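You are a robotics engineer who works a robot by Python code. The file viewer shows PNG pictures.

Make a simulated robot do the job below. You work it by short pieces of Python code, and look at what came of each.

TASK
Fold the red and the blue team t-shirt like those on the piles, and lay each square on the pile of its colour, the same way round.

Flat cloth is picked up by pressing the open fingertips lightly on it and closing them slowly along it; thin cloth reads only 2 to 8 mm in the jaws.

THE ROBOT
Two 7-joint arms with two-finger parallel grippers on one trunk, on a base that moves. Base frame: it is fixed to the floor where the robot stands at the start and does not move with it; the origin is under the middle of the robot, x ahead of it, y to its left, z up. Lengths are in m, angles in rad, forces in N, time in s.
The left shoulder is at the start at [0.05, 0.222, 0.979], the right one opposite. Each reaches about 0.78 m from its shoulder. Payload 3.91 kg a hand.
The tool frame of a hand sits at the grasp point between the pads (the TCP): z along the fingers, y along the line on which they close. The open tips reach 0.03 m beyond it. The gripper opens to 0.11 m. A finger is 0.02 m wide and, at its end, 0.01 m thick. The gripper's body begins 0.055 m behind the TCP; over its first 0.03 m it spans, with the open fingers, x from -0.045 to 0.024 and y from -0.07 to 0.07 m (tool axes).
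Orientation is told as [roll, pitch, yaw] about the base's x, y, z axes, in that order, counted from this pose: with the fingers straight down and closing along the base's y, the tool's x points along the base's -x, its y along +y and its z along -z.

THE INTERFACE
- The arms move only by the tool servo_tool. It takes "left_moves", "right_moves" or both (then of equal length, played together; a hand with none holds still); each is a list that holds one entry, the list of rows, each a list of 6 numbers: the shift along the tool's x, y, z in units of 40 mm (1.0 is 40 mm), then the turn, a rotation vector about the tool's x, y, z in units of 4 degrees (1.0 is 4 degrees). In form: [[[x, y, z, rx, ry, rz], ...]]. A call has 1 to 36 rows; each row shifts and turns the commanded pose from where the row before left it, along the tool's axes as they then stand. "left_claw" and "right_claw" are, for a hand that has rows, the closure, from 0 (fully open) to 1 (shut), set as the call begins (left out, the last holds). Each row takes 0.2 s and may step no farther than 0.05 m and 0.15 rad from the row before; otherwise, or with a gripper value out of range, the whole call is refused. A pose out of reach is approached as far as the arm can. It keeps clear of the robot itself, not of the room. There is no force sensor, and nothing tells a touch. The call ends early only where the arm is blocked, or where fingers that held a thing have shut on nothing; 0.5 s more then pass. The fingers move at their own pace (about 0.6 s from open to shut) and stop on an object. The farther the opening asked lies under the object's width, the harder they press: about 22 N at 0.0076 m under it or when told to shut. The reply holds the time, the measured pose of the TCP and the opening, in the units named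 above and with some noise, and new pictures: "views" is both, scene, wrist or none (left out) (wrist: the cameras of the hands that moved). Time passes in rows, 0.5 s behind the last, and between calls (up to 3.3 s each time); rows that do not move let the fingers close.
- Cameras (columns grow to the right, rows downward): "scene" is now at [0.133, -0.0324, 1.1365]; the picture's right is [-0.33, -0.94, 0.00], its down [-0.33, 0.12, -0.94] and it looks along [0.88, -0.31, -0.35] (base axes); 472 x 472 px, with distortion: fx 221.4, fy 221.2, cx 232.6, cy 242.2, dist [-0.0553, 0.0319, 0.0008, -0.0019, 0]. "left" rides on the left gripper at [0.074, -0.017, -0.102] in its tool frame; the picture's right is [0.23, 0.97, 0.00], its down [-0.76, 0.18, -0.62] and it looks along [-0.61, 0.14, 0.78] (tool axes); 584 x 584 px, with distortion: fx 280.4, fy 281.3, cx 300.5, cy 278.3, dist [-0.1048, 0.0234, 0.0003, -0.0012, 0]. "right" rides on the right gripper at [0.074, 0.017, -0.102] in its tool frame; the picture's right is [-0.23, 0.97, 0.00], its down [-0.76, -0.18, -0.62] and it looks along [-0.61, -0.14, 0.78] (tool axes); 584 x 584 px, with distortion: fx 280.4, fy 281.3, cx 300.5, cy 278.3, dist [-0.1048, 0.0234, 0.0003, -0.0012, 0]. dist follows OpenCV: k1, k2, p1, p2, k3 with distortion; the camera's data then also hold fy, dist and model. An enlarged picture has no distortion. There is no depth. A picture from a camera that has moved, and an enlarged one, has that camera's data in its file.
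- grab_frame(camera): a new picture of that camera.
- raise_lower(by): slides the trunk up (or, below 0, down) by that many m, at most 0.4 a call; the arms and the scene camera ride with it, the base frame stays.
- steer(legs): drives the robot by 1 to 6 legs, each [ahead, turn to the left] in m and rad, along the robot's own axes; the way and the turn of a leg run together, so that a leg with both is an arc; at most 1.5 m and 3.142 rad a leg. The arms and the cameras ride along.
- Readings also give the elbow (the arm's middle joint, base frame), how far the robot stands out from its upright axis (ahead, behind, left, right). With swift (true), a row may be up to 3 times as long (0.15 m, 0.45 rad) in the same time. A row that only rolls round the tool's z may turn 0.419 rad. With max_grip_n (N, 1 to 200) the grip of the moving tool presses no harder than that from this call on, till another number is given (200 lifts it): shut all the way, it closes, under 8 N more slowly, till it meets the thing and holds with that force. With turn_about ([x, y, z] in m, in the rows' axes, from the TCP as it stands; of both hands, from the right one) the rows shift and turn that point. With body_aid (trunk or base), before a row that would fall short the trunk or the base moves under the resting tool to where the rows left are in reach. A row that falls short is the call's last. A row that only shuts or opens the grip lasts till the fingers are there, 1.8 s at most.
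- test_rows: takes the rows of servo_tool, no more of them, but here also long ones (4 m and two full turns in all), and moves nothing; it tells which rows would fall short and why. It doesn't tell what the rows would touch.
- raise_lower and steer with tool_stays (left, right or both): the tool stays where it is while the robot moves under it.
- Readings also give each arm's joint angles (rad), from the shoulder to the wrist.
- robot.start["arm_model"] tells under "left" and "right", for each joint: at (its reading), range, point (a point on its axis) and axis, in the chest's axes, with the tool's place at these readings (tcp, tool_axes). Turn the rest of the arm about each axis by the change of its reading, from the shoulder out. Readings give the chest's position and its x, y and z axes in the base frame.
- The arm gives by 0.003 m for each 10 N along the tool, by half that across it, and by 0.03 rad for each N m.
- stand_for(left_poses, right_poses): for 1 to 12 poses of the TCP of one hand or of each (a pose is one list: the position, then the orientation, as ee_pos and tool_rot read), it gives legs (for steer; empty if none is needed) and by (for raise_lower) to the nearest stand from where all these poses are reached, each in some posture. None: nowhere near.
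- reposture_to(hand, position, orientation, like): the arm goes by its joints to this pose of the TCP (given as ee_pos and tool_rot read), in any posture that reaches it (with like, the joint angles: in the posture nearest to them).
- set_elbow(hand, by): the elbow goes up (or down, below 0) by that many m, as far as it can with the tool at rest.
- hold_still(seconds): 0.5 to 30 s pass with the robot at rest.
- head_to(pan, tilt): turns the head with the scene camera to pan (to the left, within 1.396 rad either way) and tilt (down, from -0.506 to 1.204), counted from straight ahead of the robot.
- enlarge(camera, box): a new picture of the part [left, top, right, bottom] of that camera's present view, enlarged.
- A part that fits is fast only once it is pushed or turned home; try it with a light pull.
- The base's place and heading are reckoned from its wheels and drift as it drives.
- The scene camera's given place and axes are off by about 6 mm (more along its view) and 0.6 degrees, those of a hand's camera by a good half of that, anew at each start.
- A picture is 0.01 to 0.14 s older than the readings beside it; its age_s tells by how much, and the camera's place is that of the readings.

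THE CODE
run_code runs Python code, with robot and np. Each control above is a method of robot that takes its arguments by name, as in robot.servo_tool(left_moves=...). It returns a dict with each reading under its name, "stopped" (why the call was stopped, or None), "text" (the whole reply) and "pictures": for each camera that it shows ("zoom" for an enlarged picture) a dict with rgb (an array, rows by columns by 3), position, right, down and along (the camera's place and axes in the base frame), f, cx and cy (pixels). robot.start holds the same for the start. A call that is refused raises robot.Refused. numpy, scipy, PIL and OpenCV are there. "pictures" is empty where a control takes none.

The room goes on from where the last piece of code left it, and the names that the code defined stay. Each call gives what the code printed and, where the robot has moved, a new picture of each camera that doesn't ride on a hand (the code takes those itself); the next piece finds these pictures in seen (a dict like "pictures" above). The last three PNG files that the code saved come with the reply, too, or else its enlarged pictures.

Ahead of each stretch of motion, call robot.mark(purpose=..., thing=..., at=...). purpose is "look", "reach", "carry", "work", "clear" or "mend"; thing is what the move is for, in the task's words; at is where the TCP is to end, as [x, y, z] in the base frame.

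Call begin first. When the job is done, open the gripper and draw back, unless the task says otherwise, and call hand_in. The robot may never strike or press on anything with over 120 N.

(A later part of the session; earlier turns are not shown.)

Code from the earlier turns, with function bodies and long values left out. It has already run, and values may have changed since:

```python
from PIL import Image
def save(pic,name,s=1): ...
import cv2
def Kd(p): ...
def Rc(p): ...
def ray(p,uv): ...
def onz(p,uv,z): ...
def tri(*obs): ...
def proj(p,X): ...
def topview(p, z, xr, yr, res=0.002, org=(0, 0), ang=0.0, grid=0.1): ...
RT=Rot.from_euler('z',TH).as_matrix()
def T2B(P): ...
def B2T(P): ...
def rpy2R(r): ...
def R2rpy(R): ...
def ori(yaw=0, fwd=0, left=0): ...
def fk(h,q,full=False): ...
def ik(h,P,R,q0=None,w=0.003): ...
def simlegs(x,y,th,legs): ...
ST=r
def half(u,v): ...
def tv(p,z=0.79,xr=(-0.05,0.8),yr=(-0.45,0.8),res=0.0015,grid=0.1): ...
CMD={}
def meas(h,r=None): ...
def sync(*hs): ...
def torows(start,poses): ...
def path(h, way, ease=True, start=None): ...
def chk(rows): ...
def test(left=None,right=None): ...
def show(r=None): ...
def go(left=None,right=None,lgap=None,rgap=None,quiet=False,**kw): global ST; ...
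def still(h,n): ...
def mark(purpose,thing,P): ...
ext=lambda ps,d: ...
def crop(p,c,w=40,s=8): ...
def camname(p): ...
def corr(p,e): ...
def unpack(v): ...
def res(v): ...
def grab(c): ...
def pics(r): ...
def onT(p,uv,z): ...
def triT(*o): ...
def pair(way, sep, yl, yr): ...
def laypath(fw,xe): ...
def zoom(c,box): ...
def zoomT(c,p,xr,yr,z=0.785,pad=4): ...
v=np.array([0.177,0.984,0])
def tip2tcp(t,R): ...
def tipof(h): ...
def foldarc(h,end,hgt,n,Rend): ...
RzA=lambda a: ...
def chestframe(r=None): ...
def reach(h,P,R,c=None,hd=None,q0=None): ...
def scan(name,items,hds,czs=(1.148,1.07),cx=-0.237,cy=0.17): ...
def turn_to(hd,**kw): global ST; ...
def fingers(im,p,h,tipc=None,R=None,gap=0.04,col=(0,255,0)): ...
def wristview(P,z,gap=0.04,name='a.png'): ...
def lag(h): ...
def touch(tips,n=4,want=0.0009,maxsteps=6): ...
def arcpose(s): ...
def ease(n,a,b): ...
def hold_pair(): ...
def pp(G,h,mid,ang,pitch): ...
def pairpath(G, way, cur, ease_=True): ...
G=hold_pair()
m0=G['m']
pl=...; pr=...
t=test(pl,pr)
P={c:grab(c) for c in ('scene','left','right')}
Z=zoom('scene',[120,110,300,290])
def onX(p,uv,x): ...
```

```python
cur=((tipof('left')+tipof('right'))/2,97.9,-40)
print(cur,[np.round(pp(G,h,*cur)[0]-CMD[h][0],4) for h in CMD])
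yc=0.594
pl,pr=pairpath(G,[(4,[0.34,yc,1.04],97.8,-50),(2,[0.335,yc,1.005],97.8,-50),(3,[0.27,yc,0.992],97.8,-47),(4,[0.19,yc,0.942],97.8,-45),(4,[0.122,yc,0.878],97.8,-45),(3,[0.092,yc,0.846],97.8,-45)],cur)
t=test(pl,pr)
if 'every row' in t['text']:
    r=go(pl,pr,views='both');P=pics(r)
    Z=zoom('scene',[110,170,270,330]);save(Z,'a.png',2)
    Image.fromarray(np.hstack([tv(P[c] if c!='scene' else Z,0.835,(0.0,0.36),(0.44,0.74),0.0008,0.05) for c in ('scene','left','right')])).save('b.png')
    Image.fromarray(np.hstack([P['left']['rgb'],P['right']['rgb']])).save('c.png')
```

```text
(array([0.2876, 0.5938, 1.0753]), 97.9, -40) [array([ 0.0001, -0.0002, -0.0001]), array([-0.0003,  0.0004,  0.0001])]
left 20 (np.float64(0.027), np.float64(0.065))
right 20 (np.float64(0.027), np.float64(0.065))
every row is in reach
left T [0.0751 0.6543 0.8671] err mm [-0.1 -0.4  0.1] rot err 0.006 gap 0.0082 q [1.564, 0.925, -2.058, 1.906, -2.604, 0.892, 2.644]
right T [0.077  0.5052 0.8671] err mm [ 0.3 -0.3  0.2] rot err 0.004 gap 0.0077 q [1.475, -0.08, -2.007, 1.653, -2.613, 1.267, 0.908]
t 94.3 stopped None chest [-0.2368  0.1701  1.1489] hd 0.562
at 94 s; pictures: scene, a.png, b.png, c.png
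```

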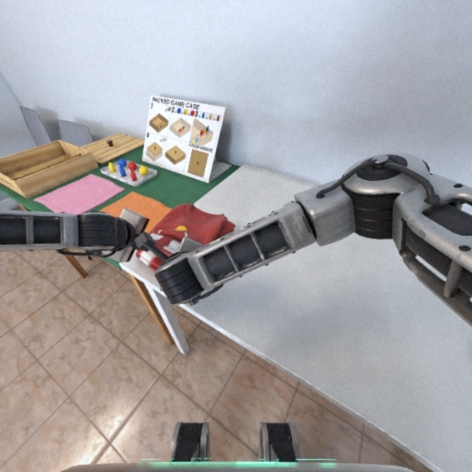

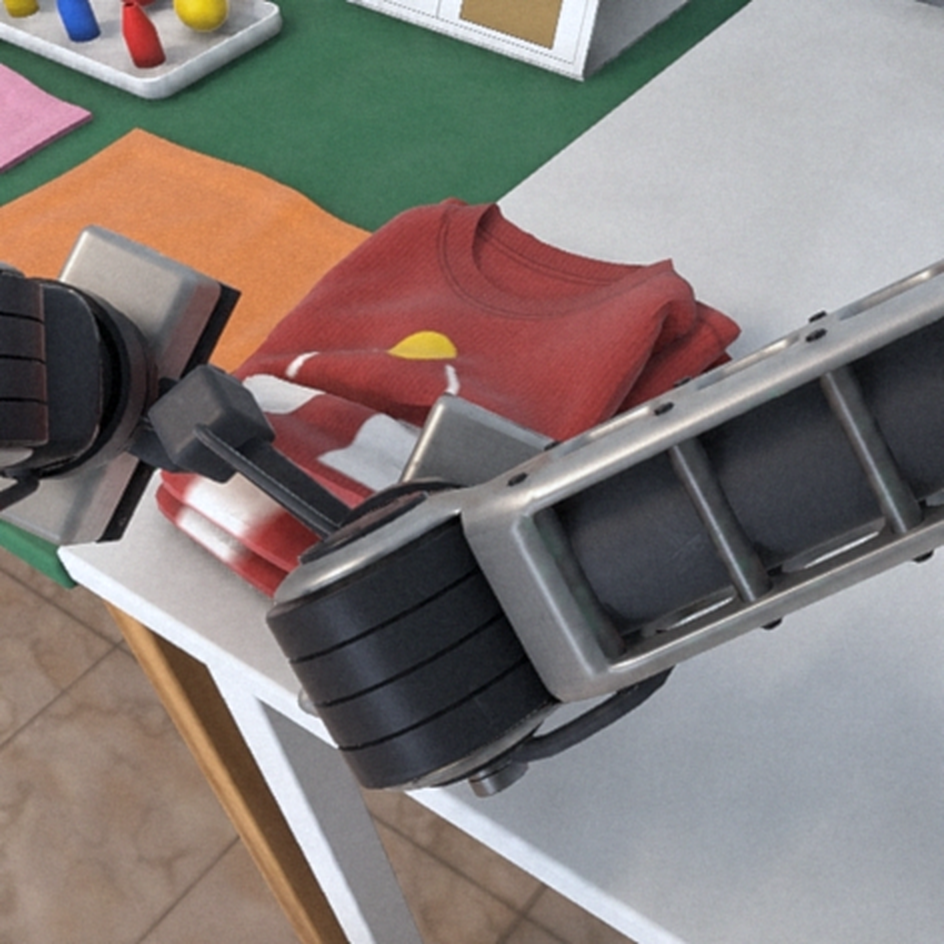

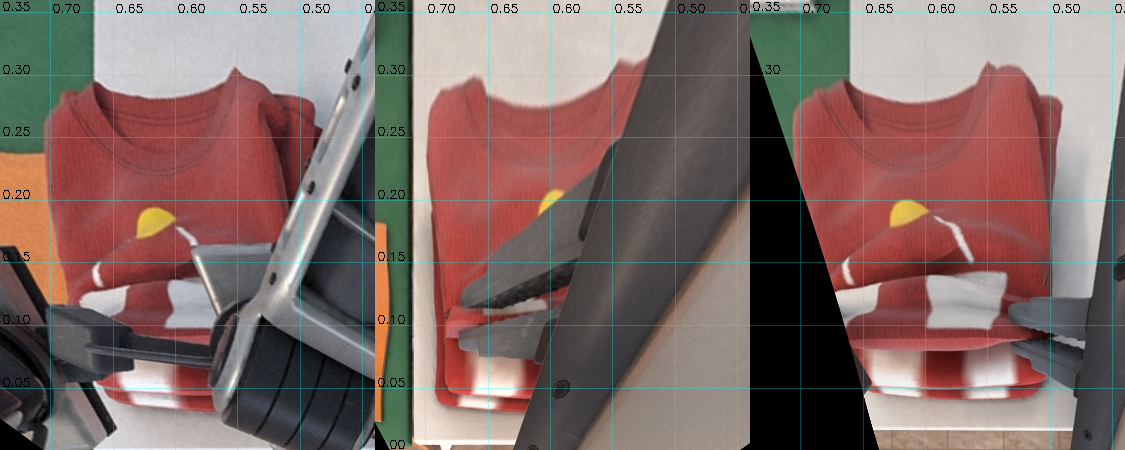

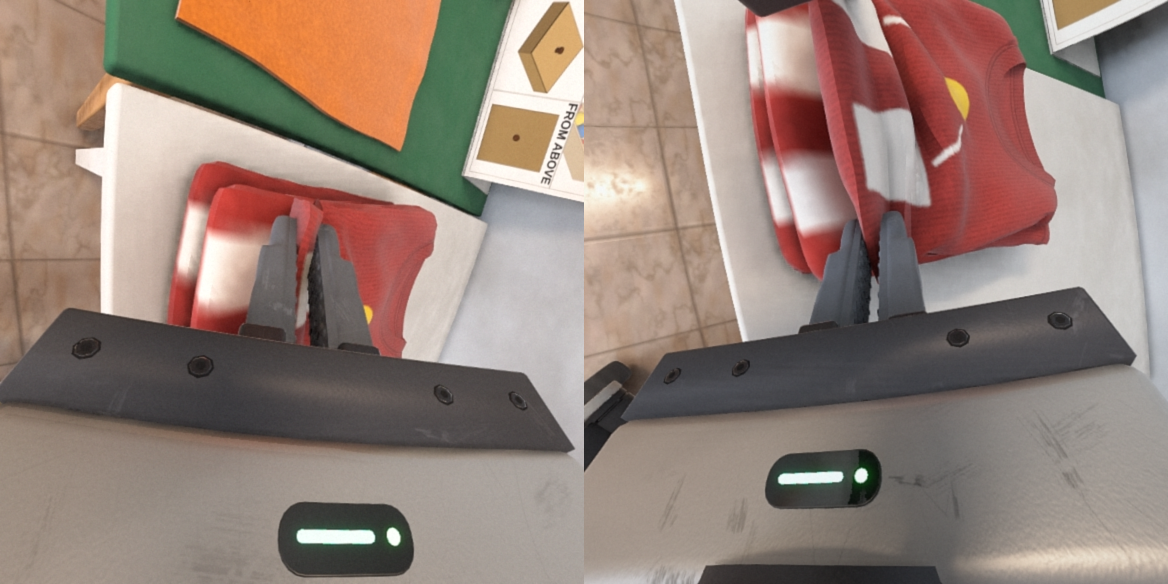

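```python
cur=(np.array([0.092,yc,0.846]),97.8,-45)
pl,pr=pairpath(G,[(5,[0.077,yc-0.002,0.845],97.8,-58)],cur)
t=test(pl,pr)
if 'every row' in t['text']:
    r=go(pl,pr,views='both');P=pics(r)
    Z=zoom('scene',[110,170,270,330]);save(Z,'a.png',2)
    Image.fromarray(np.hstack([tv(P[c] if c!='scene' else Z,0.84,(0.0,0.36),(0.44,0.74),0.0008,0.05) for c in ('scene','left','right')])).save('b.png')
    Image.fromarray(np.hstack([P['left']['rgb'],P['right']['rgb']])).save('c.png')
```

```text
left 5 (np.float64(0.005), np.float64(0.057))
right 5 (np.float64(0.005), np.float64(0.057))
left hand would fall short: row 4 (row 4: joint 5 at its end (1 is at the shoulder); short by 0.004 m and 0.052 rad; another posture of the arm reaches the last pose; with body_aid the robot looks for a place from which the rows are in reach)
at 94 s; pictures: scene
```

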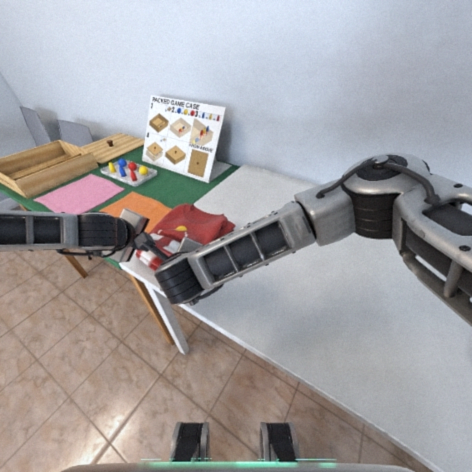

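```python
pl,pr=pairpath(G,[(4,[0.075,yc-0.002,0.845],97.8,-45)],cur)
t=test(pl,pr)
if 'every row' in t['text']:
    r=go(pl,pr,views='both');P=pics(r)
    Z=zoom('scene',[110,170,270,330]);save(Z,'a.png',2)
    Image.fromarray(np.hstack([tv(P[c] if c!='scene' else Z,0.84,(0.0,0.36),(0.44,0.74),0.0008,0.05) for c in ('scene','left','right')])).save('b.png')
    Image.fromarray(np.hstack([P['left']['rgb'],P['right']['rgb']])).save('c.png')
```

```text
left 4 (np.float64(0.006), np.float64(0.0))
right 4 (np.float64(0.006), np.float64(0.0))
every row is in reach
left T [0.0586 0.6529 0.8658] err mm [ 0.5  0.2 -0.2] rot err 0.006 gap 0.0082 q [1.553, 0.976, -2.058, 1.96, -2.639, 0.904, 2.649]
right T [0.0595 0.5035 0.8657] err mm [-0.2 -0.1 -0.2] rot err 0.004 gap 0.0077 q [1.461, -0.11, -2.005, 1.669, -2.618, 1.311, 0.929]
t 95.4 stopped None chest [-0.2369  0.1702  1.1489] hd 0.562
at 96 s; pictures: scene, a.png, b.png, c.png
```

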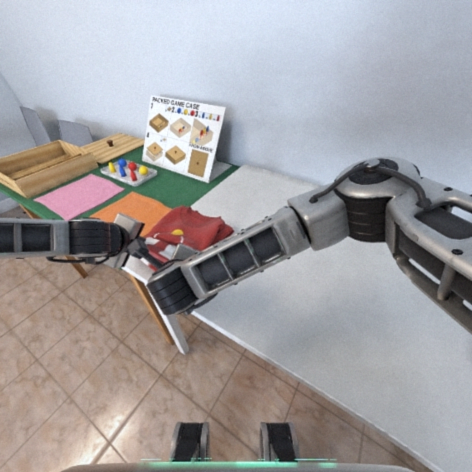

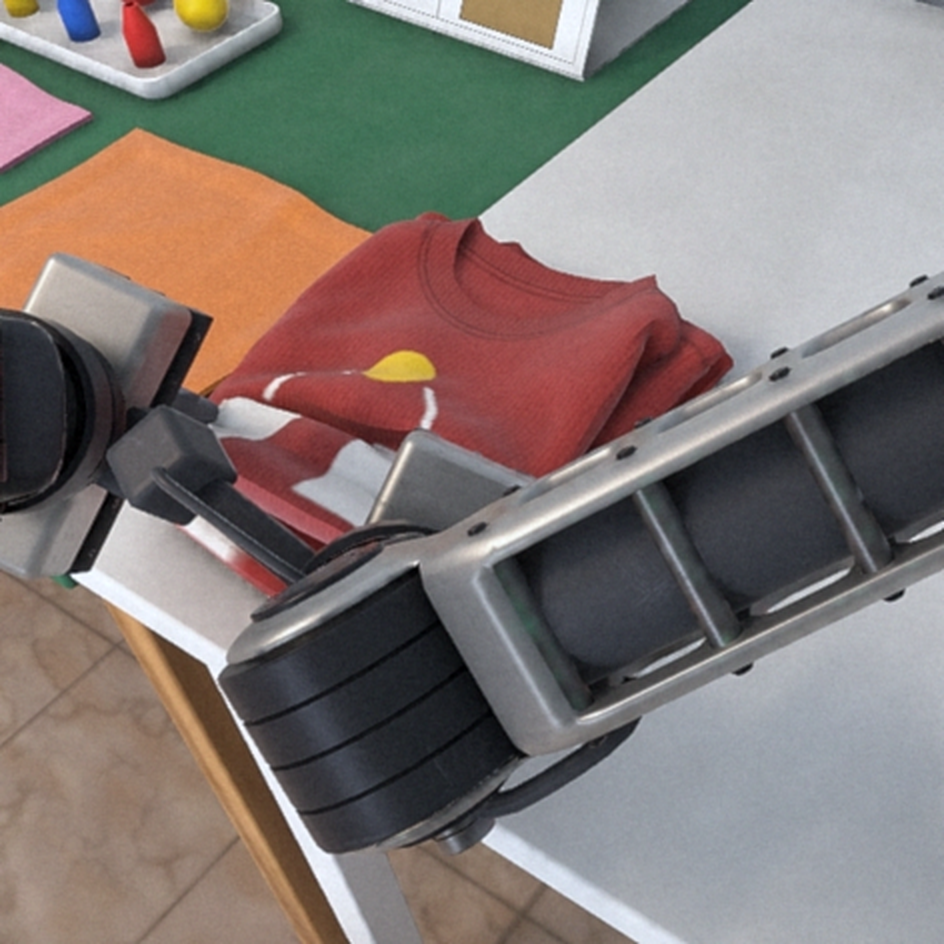

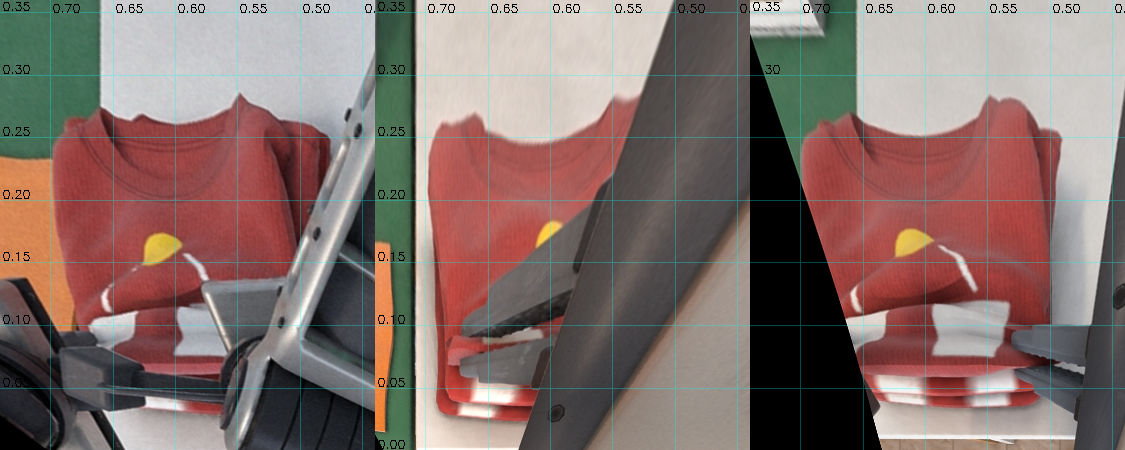

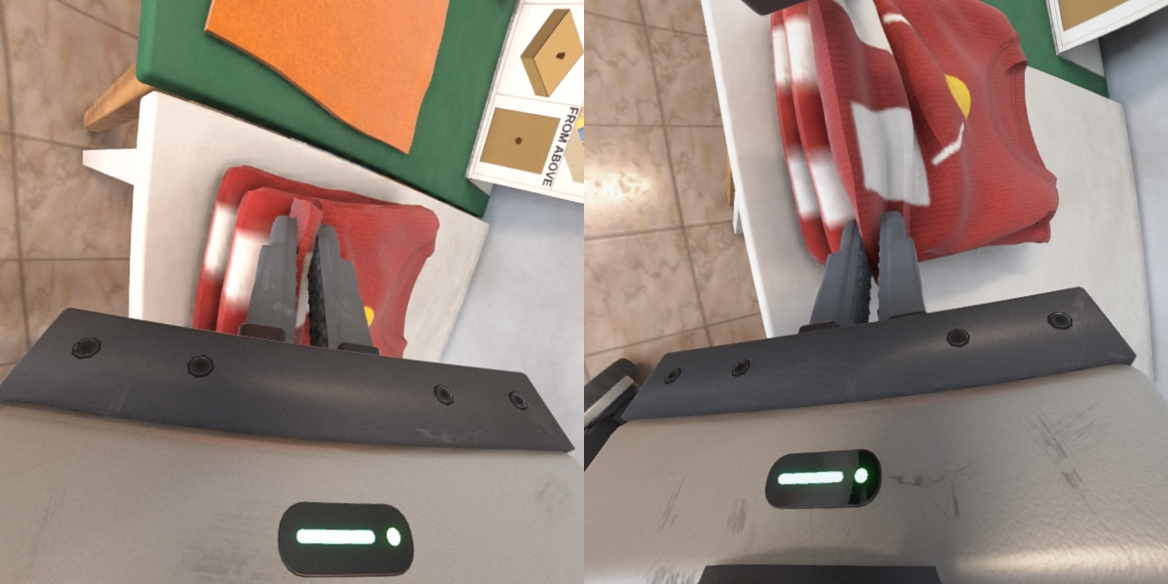

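```python
cur=(np.array([0.075,yc-0.002,0.845]),97.8,-45)
pl,pr=pairpath(G,[(2,[0.083,yc-0.003,0.843],97.8,-45)],cur);r=go(pl,pr,quiet=True)
cur=(np.array([0.083,yc-0.003,0.843]),97.8,-45)
pl,pr=pairpath(G,[(2,[0.080,yc-0.003,0.845],97.8,-45),(3,[0.03,yc-0.003,0.852],97.8,-35),(5,[0.02,yc-0.02,0.98],97.8,-15)],cur,False)
t=test(pl,pr)
if 'every row' in t['text']:
    mark('clear','red team t-shirt',pl[-1][0])
    r=go(pl,pr,0.035,0.035,views='both');P=pics(r)
    Z=zoom('scene',[110,170,270,330]);save(Z,'a.png',2)
    Image.fromarray(np.hstack([tv(P[c] if c!='scene' else Z,0.835,(0.0,0.36),(0.44,0.74),0.0008,0.05) for c in ('scene','left','right')])).save('b.png')
    Image.fromarray(np.hstack([P['left']['rgb'],P['right']['rgb']])).save('c.png')
```

```text
left 10 (np.float64(0.039), np.float64(0.076))
right 10 (np.float64(0.039), np.float64(0.076))
every row is in reach
left T [0.016  0.6344 1.0065] err mm [-0.5 -0.3 -0. ] rot err 0.006 gap 0.0353 q [1.979, 0.897, -1.957, 1.981, -1.766, 1.484, 2.089]
right T [0.017  0.4851 1.0061] err mm [ 0.2 -0.4  0.2] rot err 0.006 gap 0.0346 q [1.602, 0.096, -1.546, 1.871, -2.035, 1.264, 0.798]
t 99.7 stopped None chest [-0.2368  0.1702  1.1481] hd 0.562
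at 100 s; pictures: scene, a.png, b.png, c.png
```

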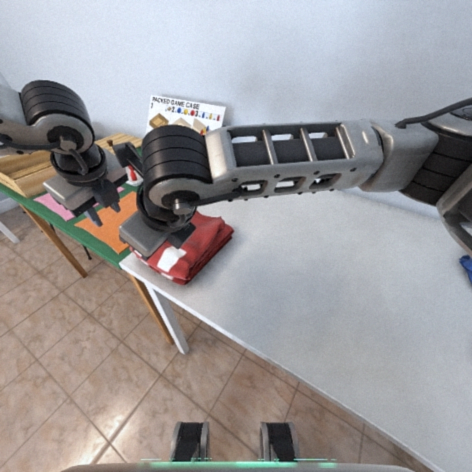

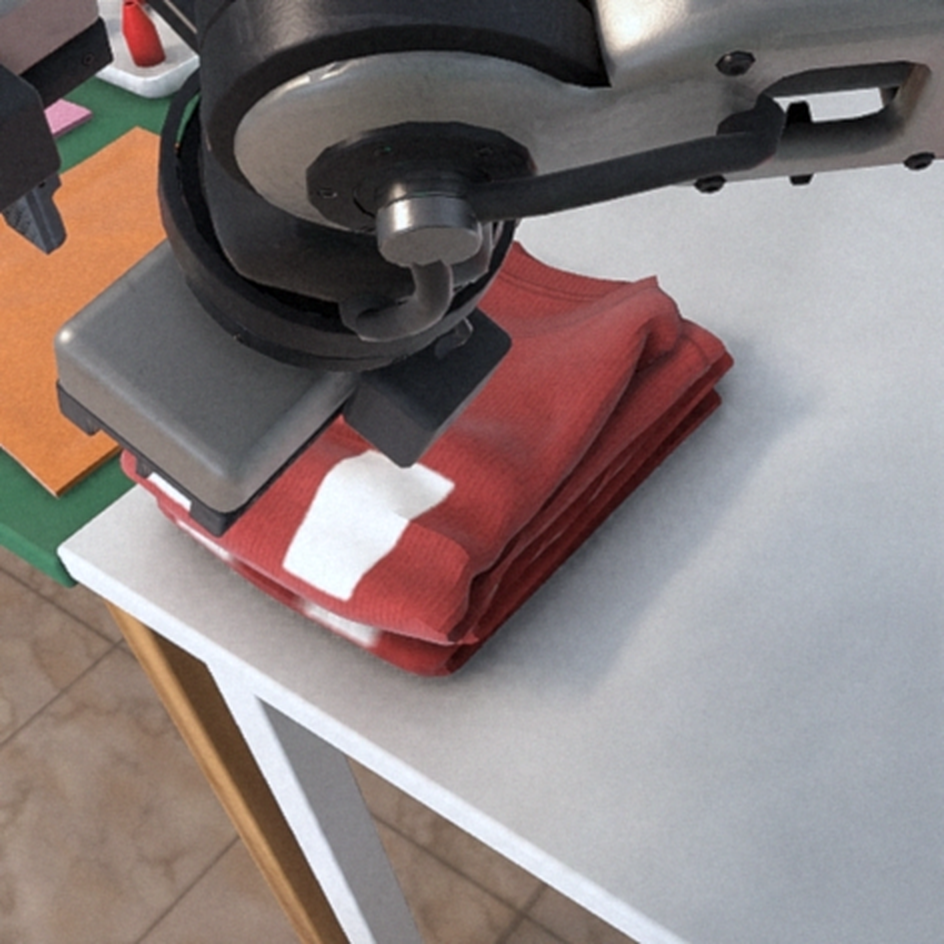

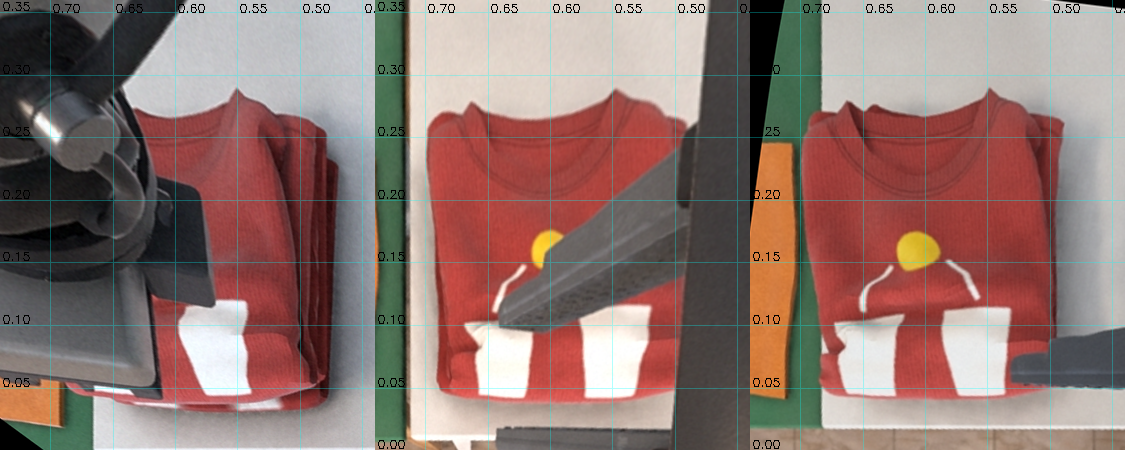

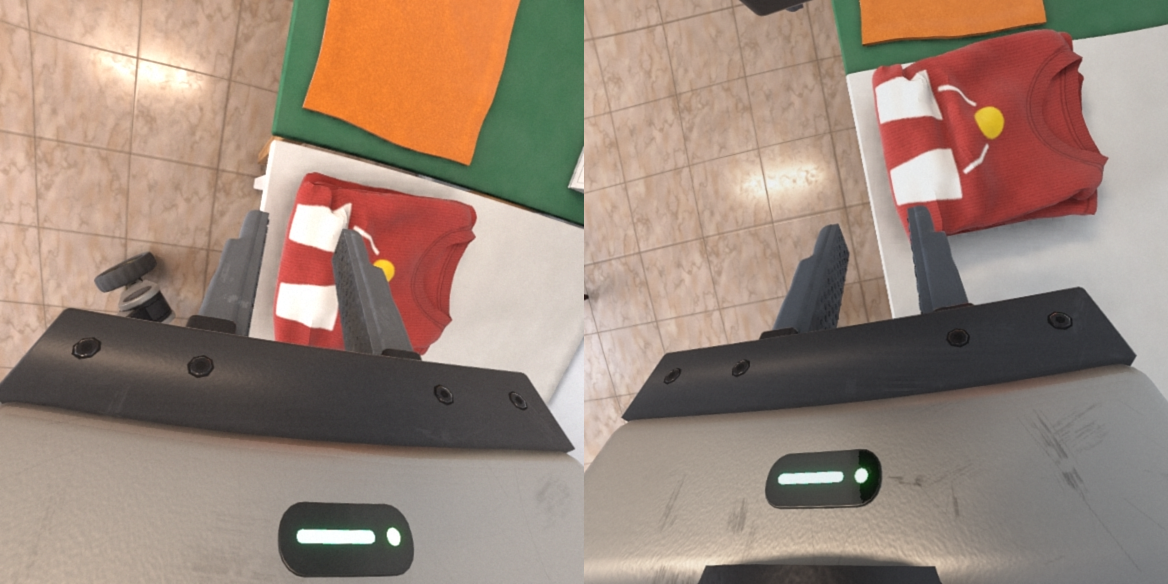

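```python
Zr=zoom('right',[270,10,540,280]);Zl=zoom('left',[260,150,490,380])
save(Zr,'a.png',1);save(Zl,'b.png',1)
print('dot',triT((P['left'],(384,270)),(P['right'],(989-584,123))))
print('neckR',triT((P['left'],(451,319)),(P['right'],(1108-584,159)),(Z,half(654,275))))
print('neckL',triT((P['left'],(475,235)),(P['right'],(1082-584,56))))
print('print near R outer',triT((P['left'],(279,318)),(P['right'],(896-584,205)),(Z,half(348,599))))
print('print far R outer',triT((P['left'],(334,331)),(P['right'],(961-584,197)),(Z,half(454,484))))
```

```text
dot (array([0.1574, 0.6035, 0.84  ]), [0.0012, 0.0012])
neckR (array([0.2869, 0.5485, 0.837 ]), [0.0014, 0.002, 0.0013])
neckL (array([0.2821, 0.6655, 0.8316]), [0.0007, 0.0007])
print near R outer (array([0.0443, 0.5344, 0.8434]), [0.0023, 0.0016, 0.0012])
print far R outer (array([0.1076, 0.5295, 0.8556]), [0.0013, 0.0008, 0.0005])
at 100 s; pictures: a.png, b.png
```

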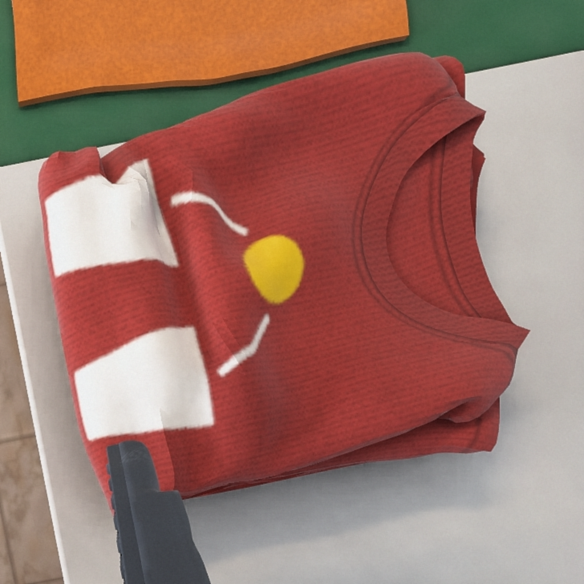

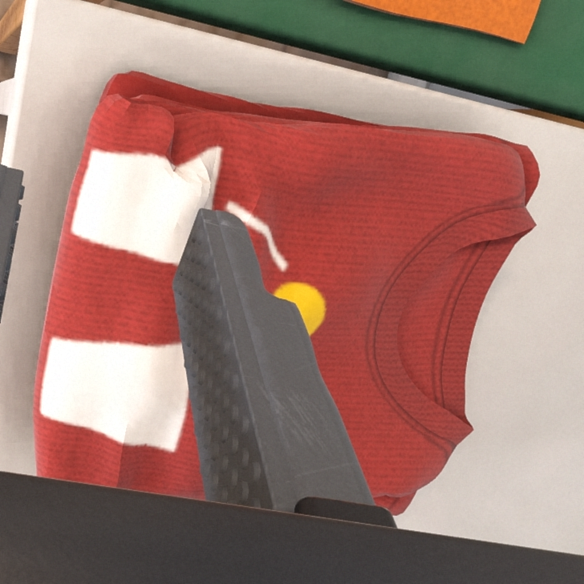

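```python
mark('reach','blue team t-shirt',[0.40,-0.15,0.9])
r=turn_to(-3)
print(CMD['left'][0],CMD['right'][0],ST['left_joint angles'],ST['right_joint angles'])
for h in CMD: print(h,CMD[h][1].round(2))
S=pics(r)['scene']
RRv=ori(-180,30,-8);RLv=ori(180,25,-15)
pr=path('right',[(20,[0.33,-0.15,1.03],RRv)]);pl=path('left',[(20,[0.26,0.22,1.03],RLv)])
t=test(pl,pr)
```

```text
turned None hd -4.0 {'left': array([ 0.2244, -0.2375,  0.0003]), 'right': array([ 0.1367, -0.2099, -0.0003])}
[0.2408 0.3972 1.0068] [0.1535 0.2756 1.0056] [1.977, 0.899, -1.955, 1.979, -1.768, 1.485, 2.089] [1.602, 0.098, -1.546, 1.871, -2.037, 1.264, 0.799]
left [[ 0.51  0.79  0.32]
 [ 0.77 -0.59  0.23]
 [ 0.37  0.13 -0.92]]
right [[ 0.43  0.8   0.41]
 [ 0.72 -0.58  0.38]
 [ 0.54  0.13 -0.83]]
left 20 (np.float64(0.009), np.float64(0.052))
right 20 (np.float64(0.024), np.float64(0.052))
every row is in reach
at 102 s; pictures: scene
```

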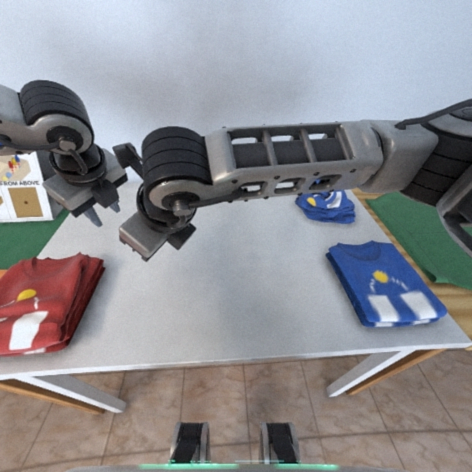

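```python
RRv=ori(-180,40,-8)
pr=path('right',[(14,[0.39,-0.17,0.99],RRv)])
t=test(None,pr)
if 'every row' in t['text']:
    r=go(None,pr,views='both');P=pics(r);HP=P
    save(P['right'],'a.png')
    HZ=zoomT('scene',P['scene'],(0.38,0.62),(-0.34,-0.09),0.83);save(HZ,'b.png',2)
    HZr=zoomT('right',P['right'],(0.39,0.61),(-0.33,-0.10),0.83);save(HZr,'c.png',2)
```

```text
right 14 (np.float64(0.039), np.float64(0.076))
every row is in reach
left T [0.2409 0.3968 1.0069] err mm [ 0.1 -0.4  0.1] rot err 0.0 gap 0.0353 q [1.977, 0.899, -1.955, 1.981, -1.768, 1.485, 2.089]
right T [ 0.3893 -0.1706  0.9904] err mm [-0.7 -0.6  0.4] rot err 0.004 gap 0.0346 q [1.518, 0.794, -1.532, 1.368, -2.117, 1.045, 0.649]
t 105.1 stopped None chest [-0.2369  0.1701  1.1481] hd -0.07
at 105 s; pictures: scene, a.png, b.png, c.png
```

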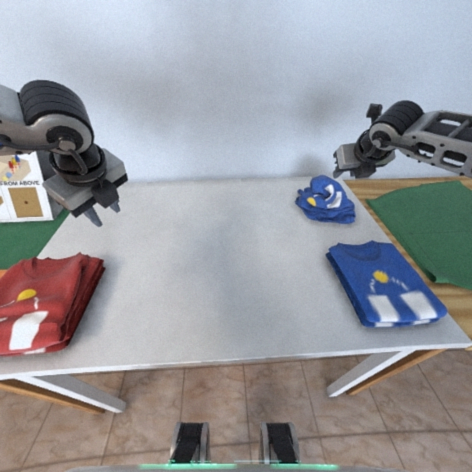

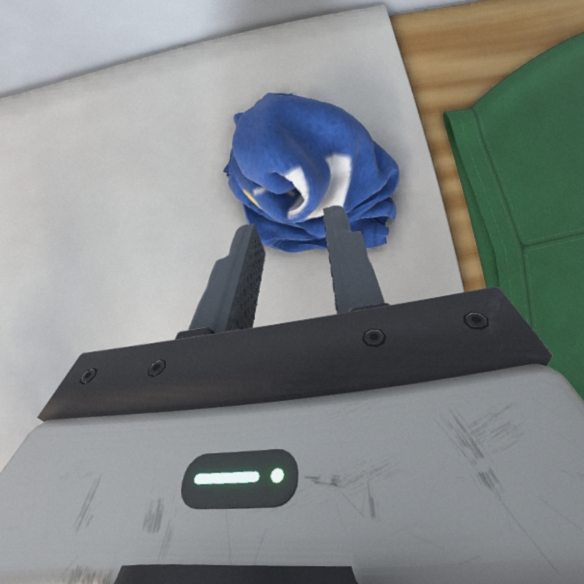

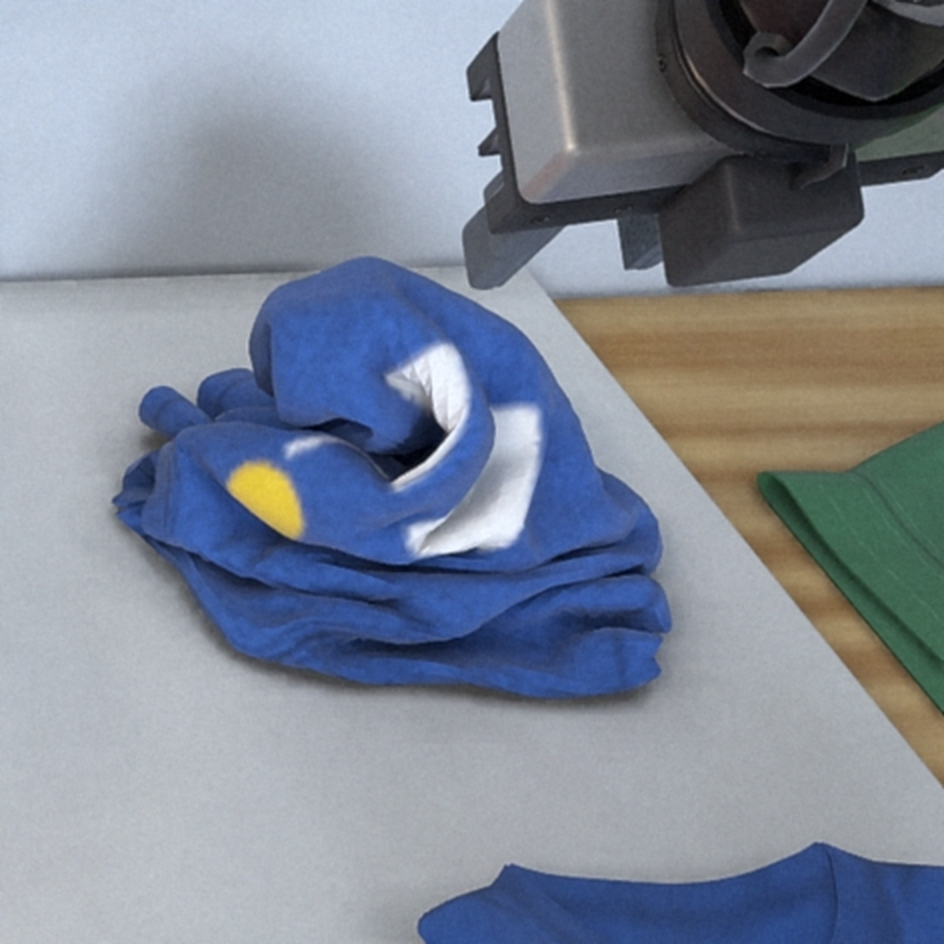

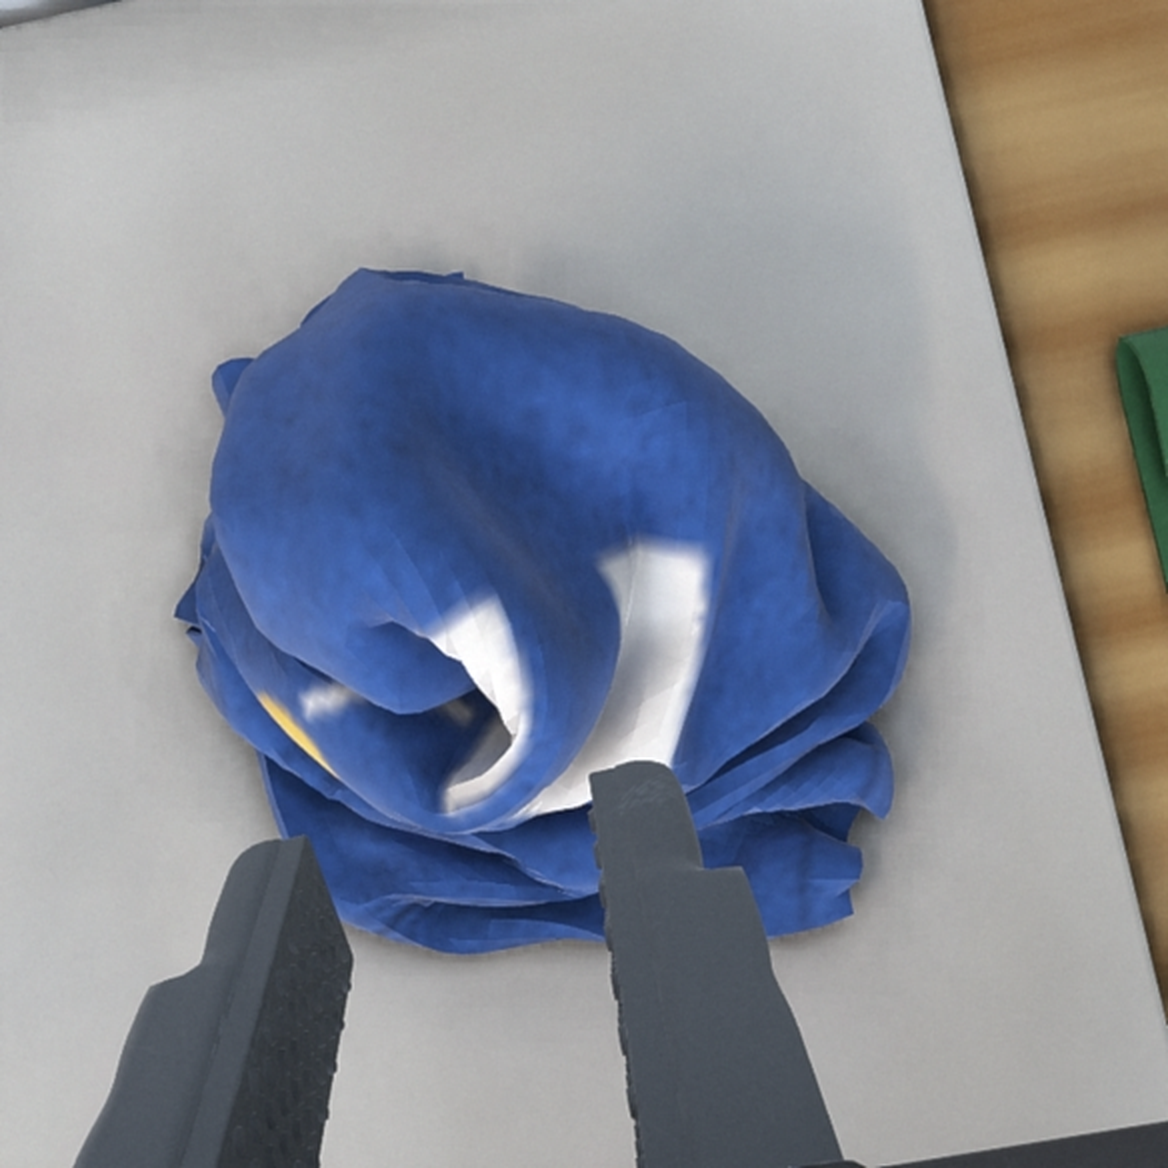

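```python
def enh(p,name,s=2,g=0.7):
    im=np.asarray(p['rgb']).astype(np.uint8)
    lab=cv2.cvtColor(im,cv2.COLOR_RGB2LAB);lab[...,0]=cv2.createCLAHE(3.0,(4,4)).apply(cv2.GaussianBlur(lab[...,0],(0,0),0.7));im=cv2.cvtColor(lab,cv2.COLOR_LAB2RGB)
    Image.fromarray(im).resize((int(im.shape[1]*s),int(im.shape[0]*s)),Image.LANCZOS).save(name)
Za=zoom('right',[225,165,345,285]);enh(Za,'a.png',1.7)
Zb=zoom('right',[300,160,410,270]);enh(Zb,'b.png',1.7)
Zc=zoom('scene',[290,172,360,242]);enh(Zc,'c.png',2.2)
```

```text
at 105 s; pictures: a.png, b.png, c.png
```

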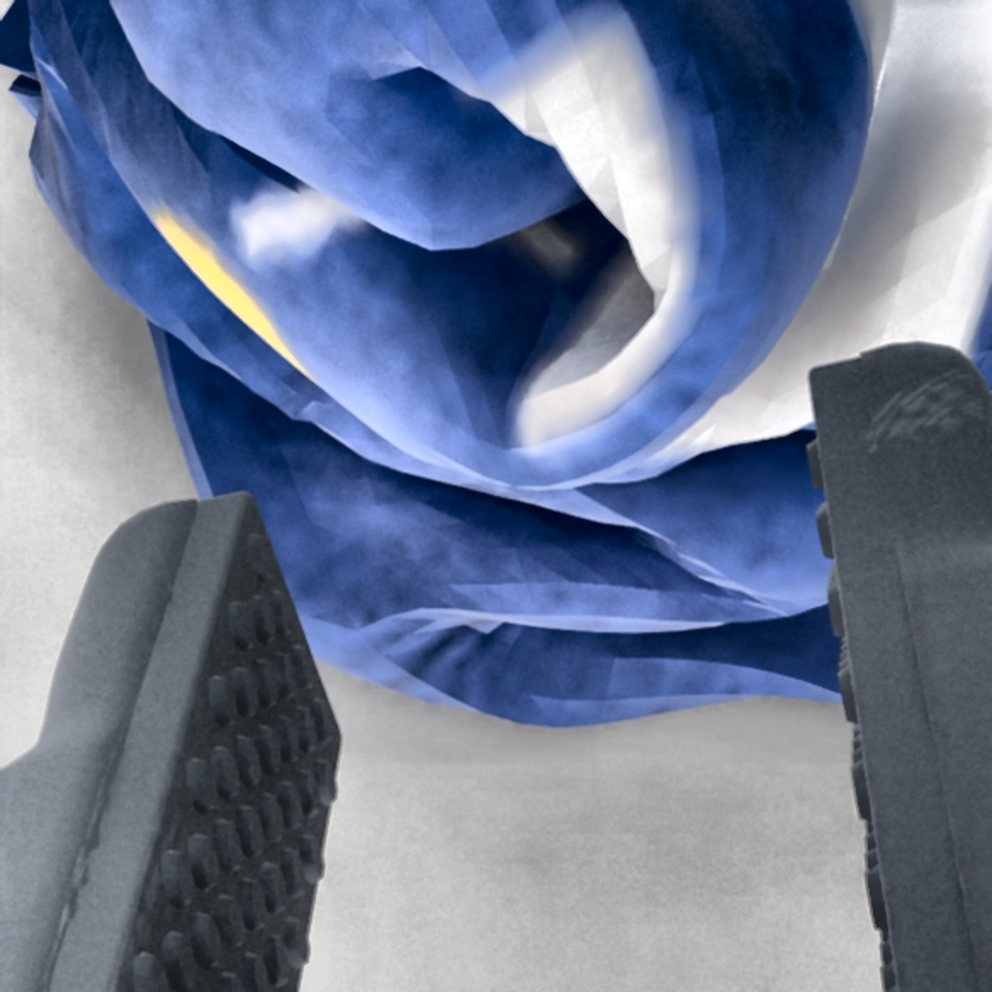

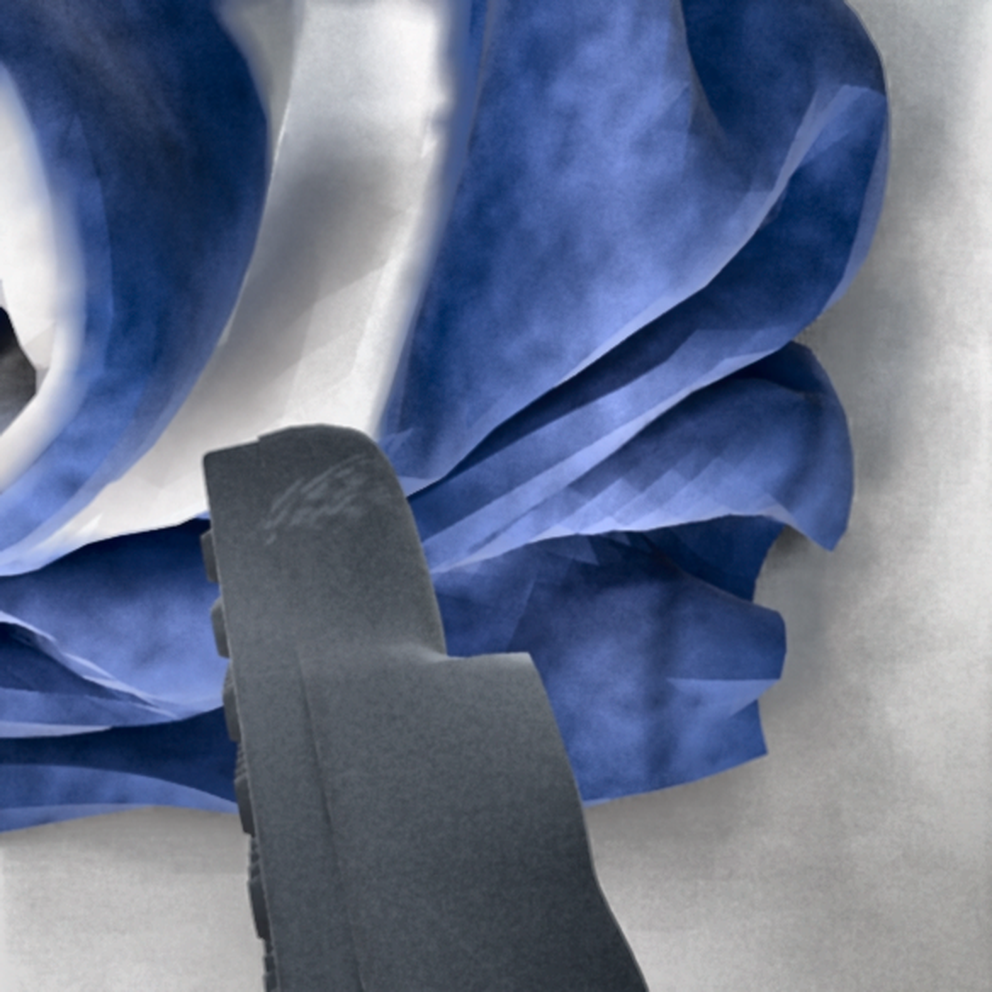

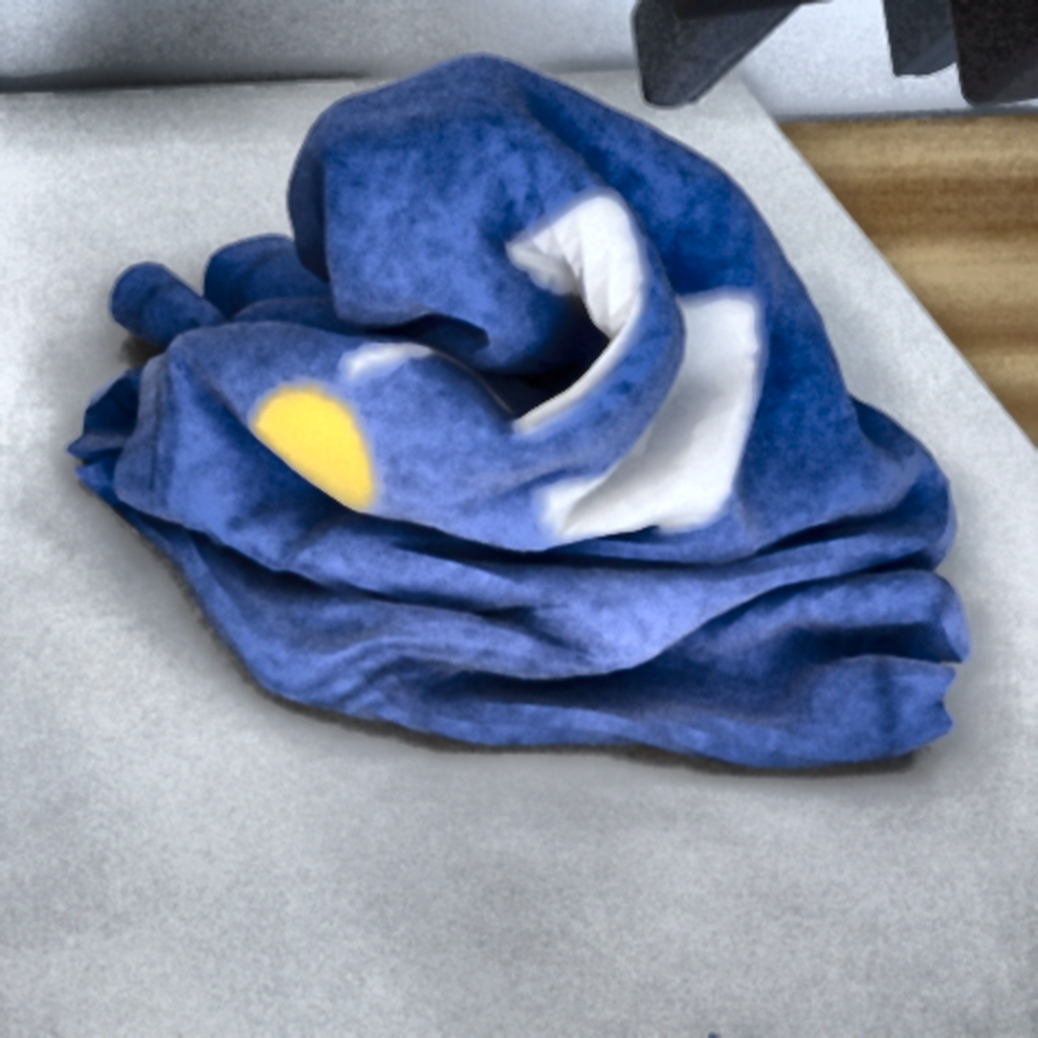

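```python
def sc(u,v,s): return ((u+0.5)/s-0.5,(v+0.5)/s-0.5)
print('neck near',triT((Zc,sc(78,472,2.2)),(Za,sc(10,88,1.7))))
print('neck far',triT((Zc,sc(68,449,2.2)),(HZr,sc(175,615,2))))
print('cuff tip',triT((Zc,sc(951,729,2.2)),(Zb,sc(766,753,1.7))))
print('cuff b',triT((Zc,sc(962,660,2.2)),(Zb,sc(833,549,1.7))))
print('seam',triT((Zc,sc(345,690,2.2)),(Za,sc(425,665,1.7))))
print('seam ridge',triT((Zc,sc(375,648,2.2)),(Za,sc(420,612,1.7))))
print('ridge2',triT((Zc,sc(300,540,2.2)),(Za,sc(300,412,1.7))))
for uv in [(150,320),(205,495),(315,662),(450,706),(540,727)]: print(uv,onT(Za,sc(*uv,1.7),0.785))
for uv in [(180,560),(215,630),(270,695),(330,712),(480,742)]: print(uv,onT(Zc,sc(*uv,2.2),0.785))
Image.fromarray(np.hstack([tv(HZ,0.787,(0.37,0.62),(-0.33,-0.08),0.0005,0.02),tv(HZr,0.787,(0.37,0.62),(-0.33,-0.08),0.0005,0.02)])).save('a.png')
```

```text
neck near (array([ 0.5345, -0.1095,  0.7822]), [0.0005, 0.0005])
neck far (array([ 0.5388, -0.1076,  0.786 ]), [0.001, 0.001])
cuff tip (array([ 0.4067, -0.2774,  0.7943]), [0.0014, 0.0014])
cuff b (array([ 0.4313, -0.2921,  0.7937]), [0.0018, 0.0018])
seam (array([ 0.4363, -0.149 ,  0.7871]), [0.0033, 0.0033])
seam ridge (array([ 0.4406, -0.1527,  0.7974]), [0.001, 0.001])
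ridge2 (array([ 0.4704, -0.1426,  0.8062]), [0.0018, 0.0018])
(150, 320) [ 0.494  -0.1232  0.785 ]
(205, 495) [ 0.4666 -0.1255  0.785 ]
(315, 662) [ 0.4387 -0.1359  0.785 ]
(450, 706) [ 0.4279 -0.1538  0.785 ]
(540, 727) [ 0.4218 -0.1661  0.785 ]
(180, 560) [ 0.4933 -0.1233  0.785 ]
(215, 630) [ 0.4656 -0.1239  0.785 ]
(270, 695) [ 0.4407 -0.1298  0.785 ]
(330, 712) [ 0.4336 -0.142   0.785 ]
(480, 742) [ 0.4205 -0.1733  0.785 ]
at 105 s; pictures: a.png
```

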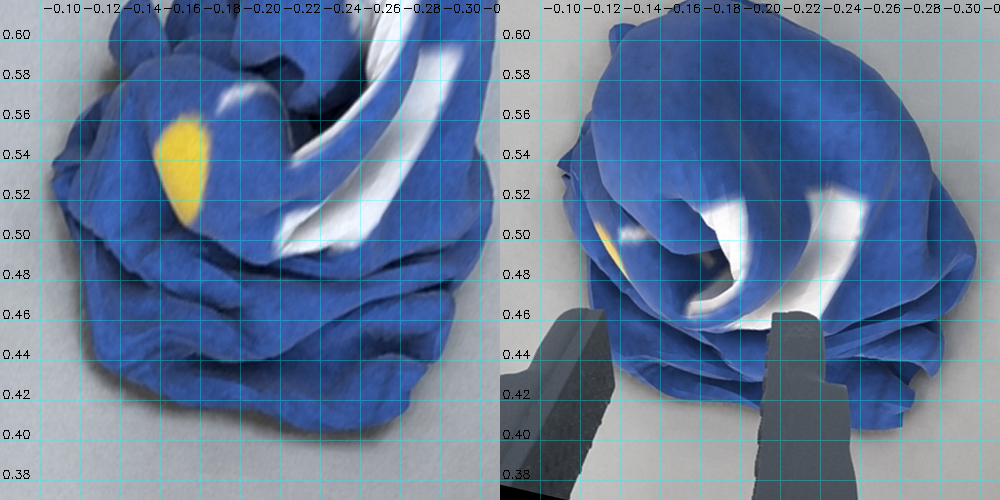

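```python
RB=ori(-183,35,-4)
tb=np.array([0.455,-0.140,0.789])
mark('reach','blue team t-shirt',tip2tcp(tb,RB))
pr=path('right',[(7,tip2tcp(tb+[-0.022,0.002,0.04],RB),RB)])
t=test(None,pr+[(tip2tcp(tb,RB),RB)])
if 'every row' in t['text']:
    r=go(None,pr,rgap=0.04,views='both');P=pics(r)
    im=fingers(P['right']['rgb'].copy(),P['right'],'right',tb,RB,0.04);Image.fromarray(im).resize((1000,1000)).save('a.png')
```

```text
right 8 (np.float64(0.046), np.float64(0.022))
every row is in reach
left T [0.241  0.3968 1.0068] err mm [ 0.2 -0.5  0. ] rot err 0.0 gap 0.0353 q [1.979, 0.899, -1.955, 1.981, -1.768, 1.485, 2.089]
right T [ 0.415  -0.1361  0.8529] err mm [-0.8 -0.1 -0.6] rot err 0.006 gap 0.0396 q [1.304, 0.56, -1.571, 1.012, -2.087, 0.822, 0.653]
t 106.9 stopped None chest [-0.2368  0.1701  1.148 ] hd -0.07
at 107 s; pictures: scene, a.png
```

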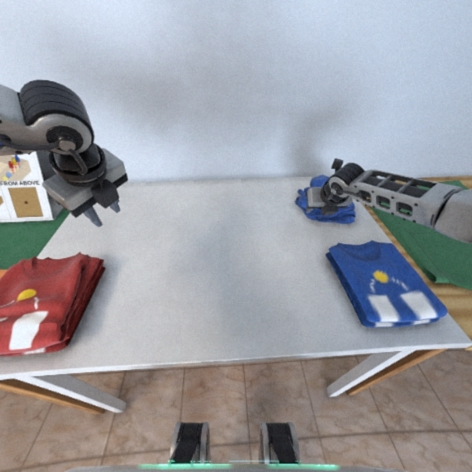

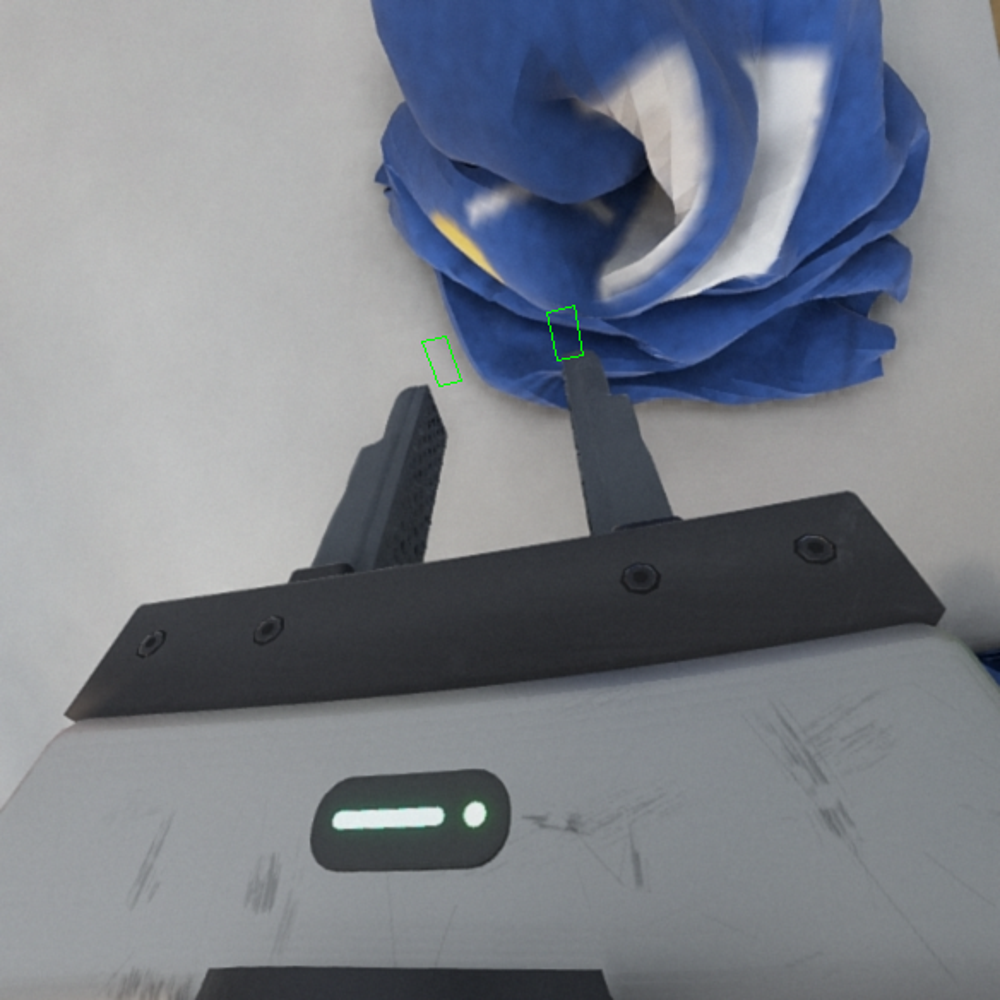

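```python
r=touch({'right':[0.455,-0.139,0.7865]},n=3)
r=go(None,still('right',12),rgap=0,max_grip_n=7,views='wrist');P=pics(r)
save(P['right'],'a.png')
```

```text
{'right': (np.float64(0.7865), np.float64(1.1))}
left T [0.2407 0.397  1.0069] err mm [-0.1 -0.3  0.1] rot err 0.0 gap 0.0353 q [1.977, 0.899, -1.955, 1.981, -1.768, 1.485, 2.089]
right T [ 0.4371 -0.1377  0.8118] err mm [-0.7 -0.7  0.8] rot err 0.006 gap 0.0029 q [1.234, 0.4, -1.545, 0.691, -2.005, 0.7, 0.476]
t 113.1 stopped None chest [-0.2371  0.1704  1.148 ] hd -0.07
at 113 s; pictures: scene, a.png
```

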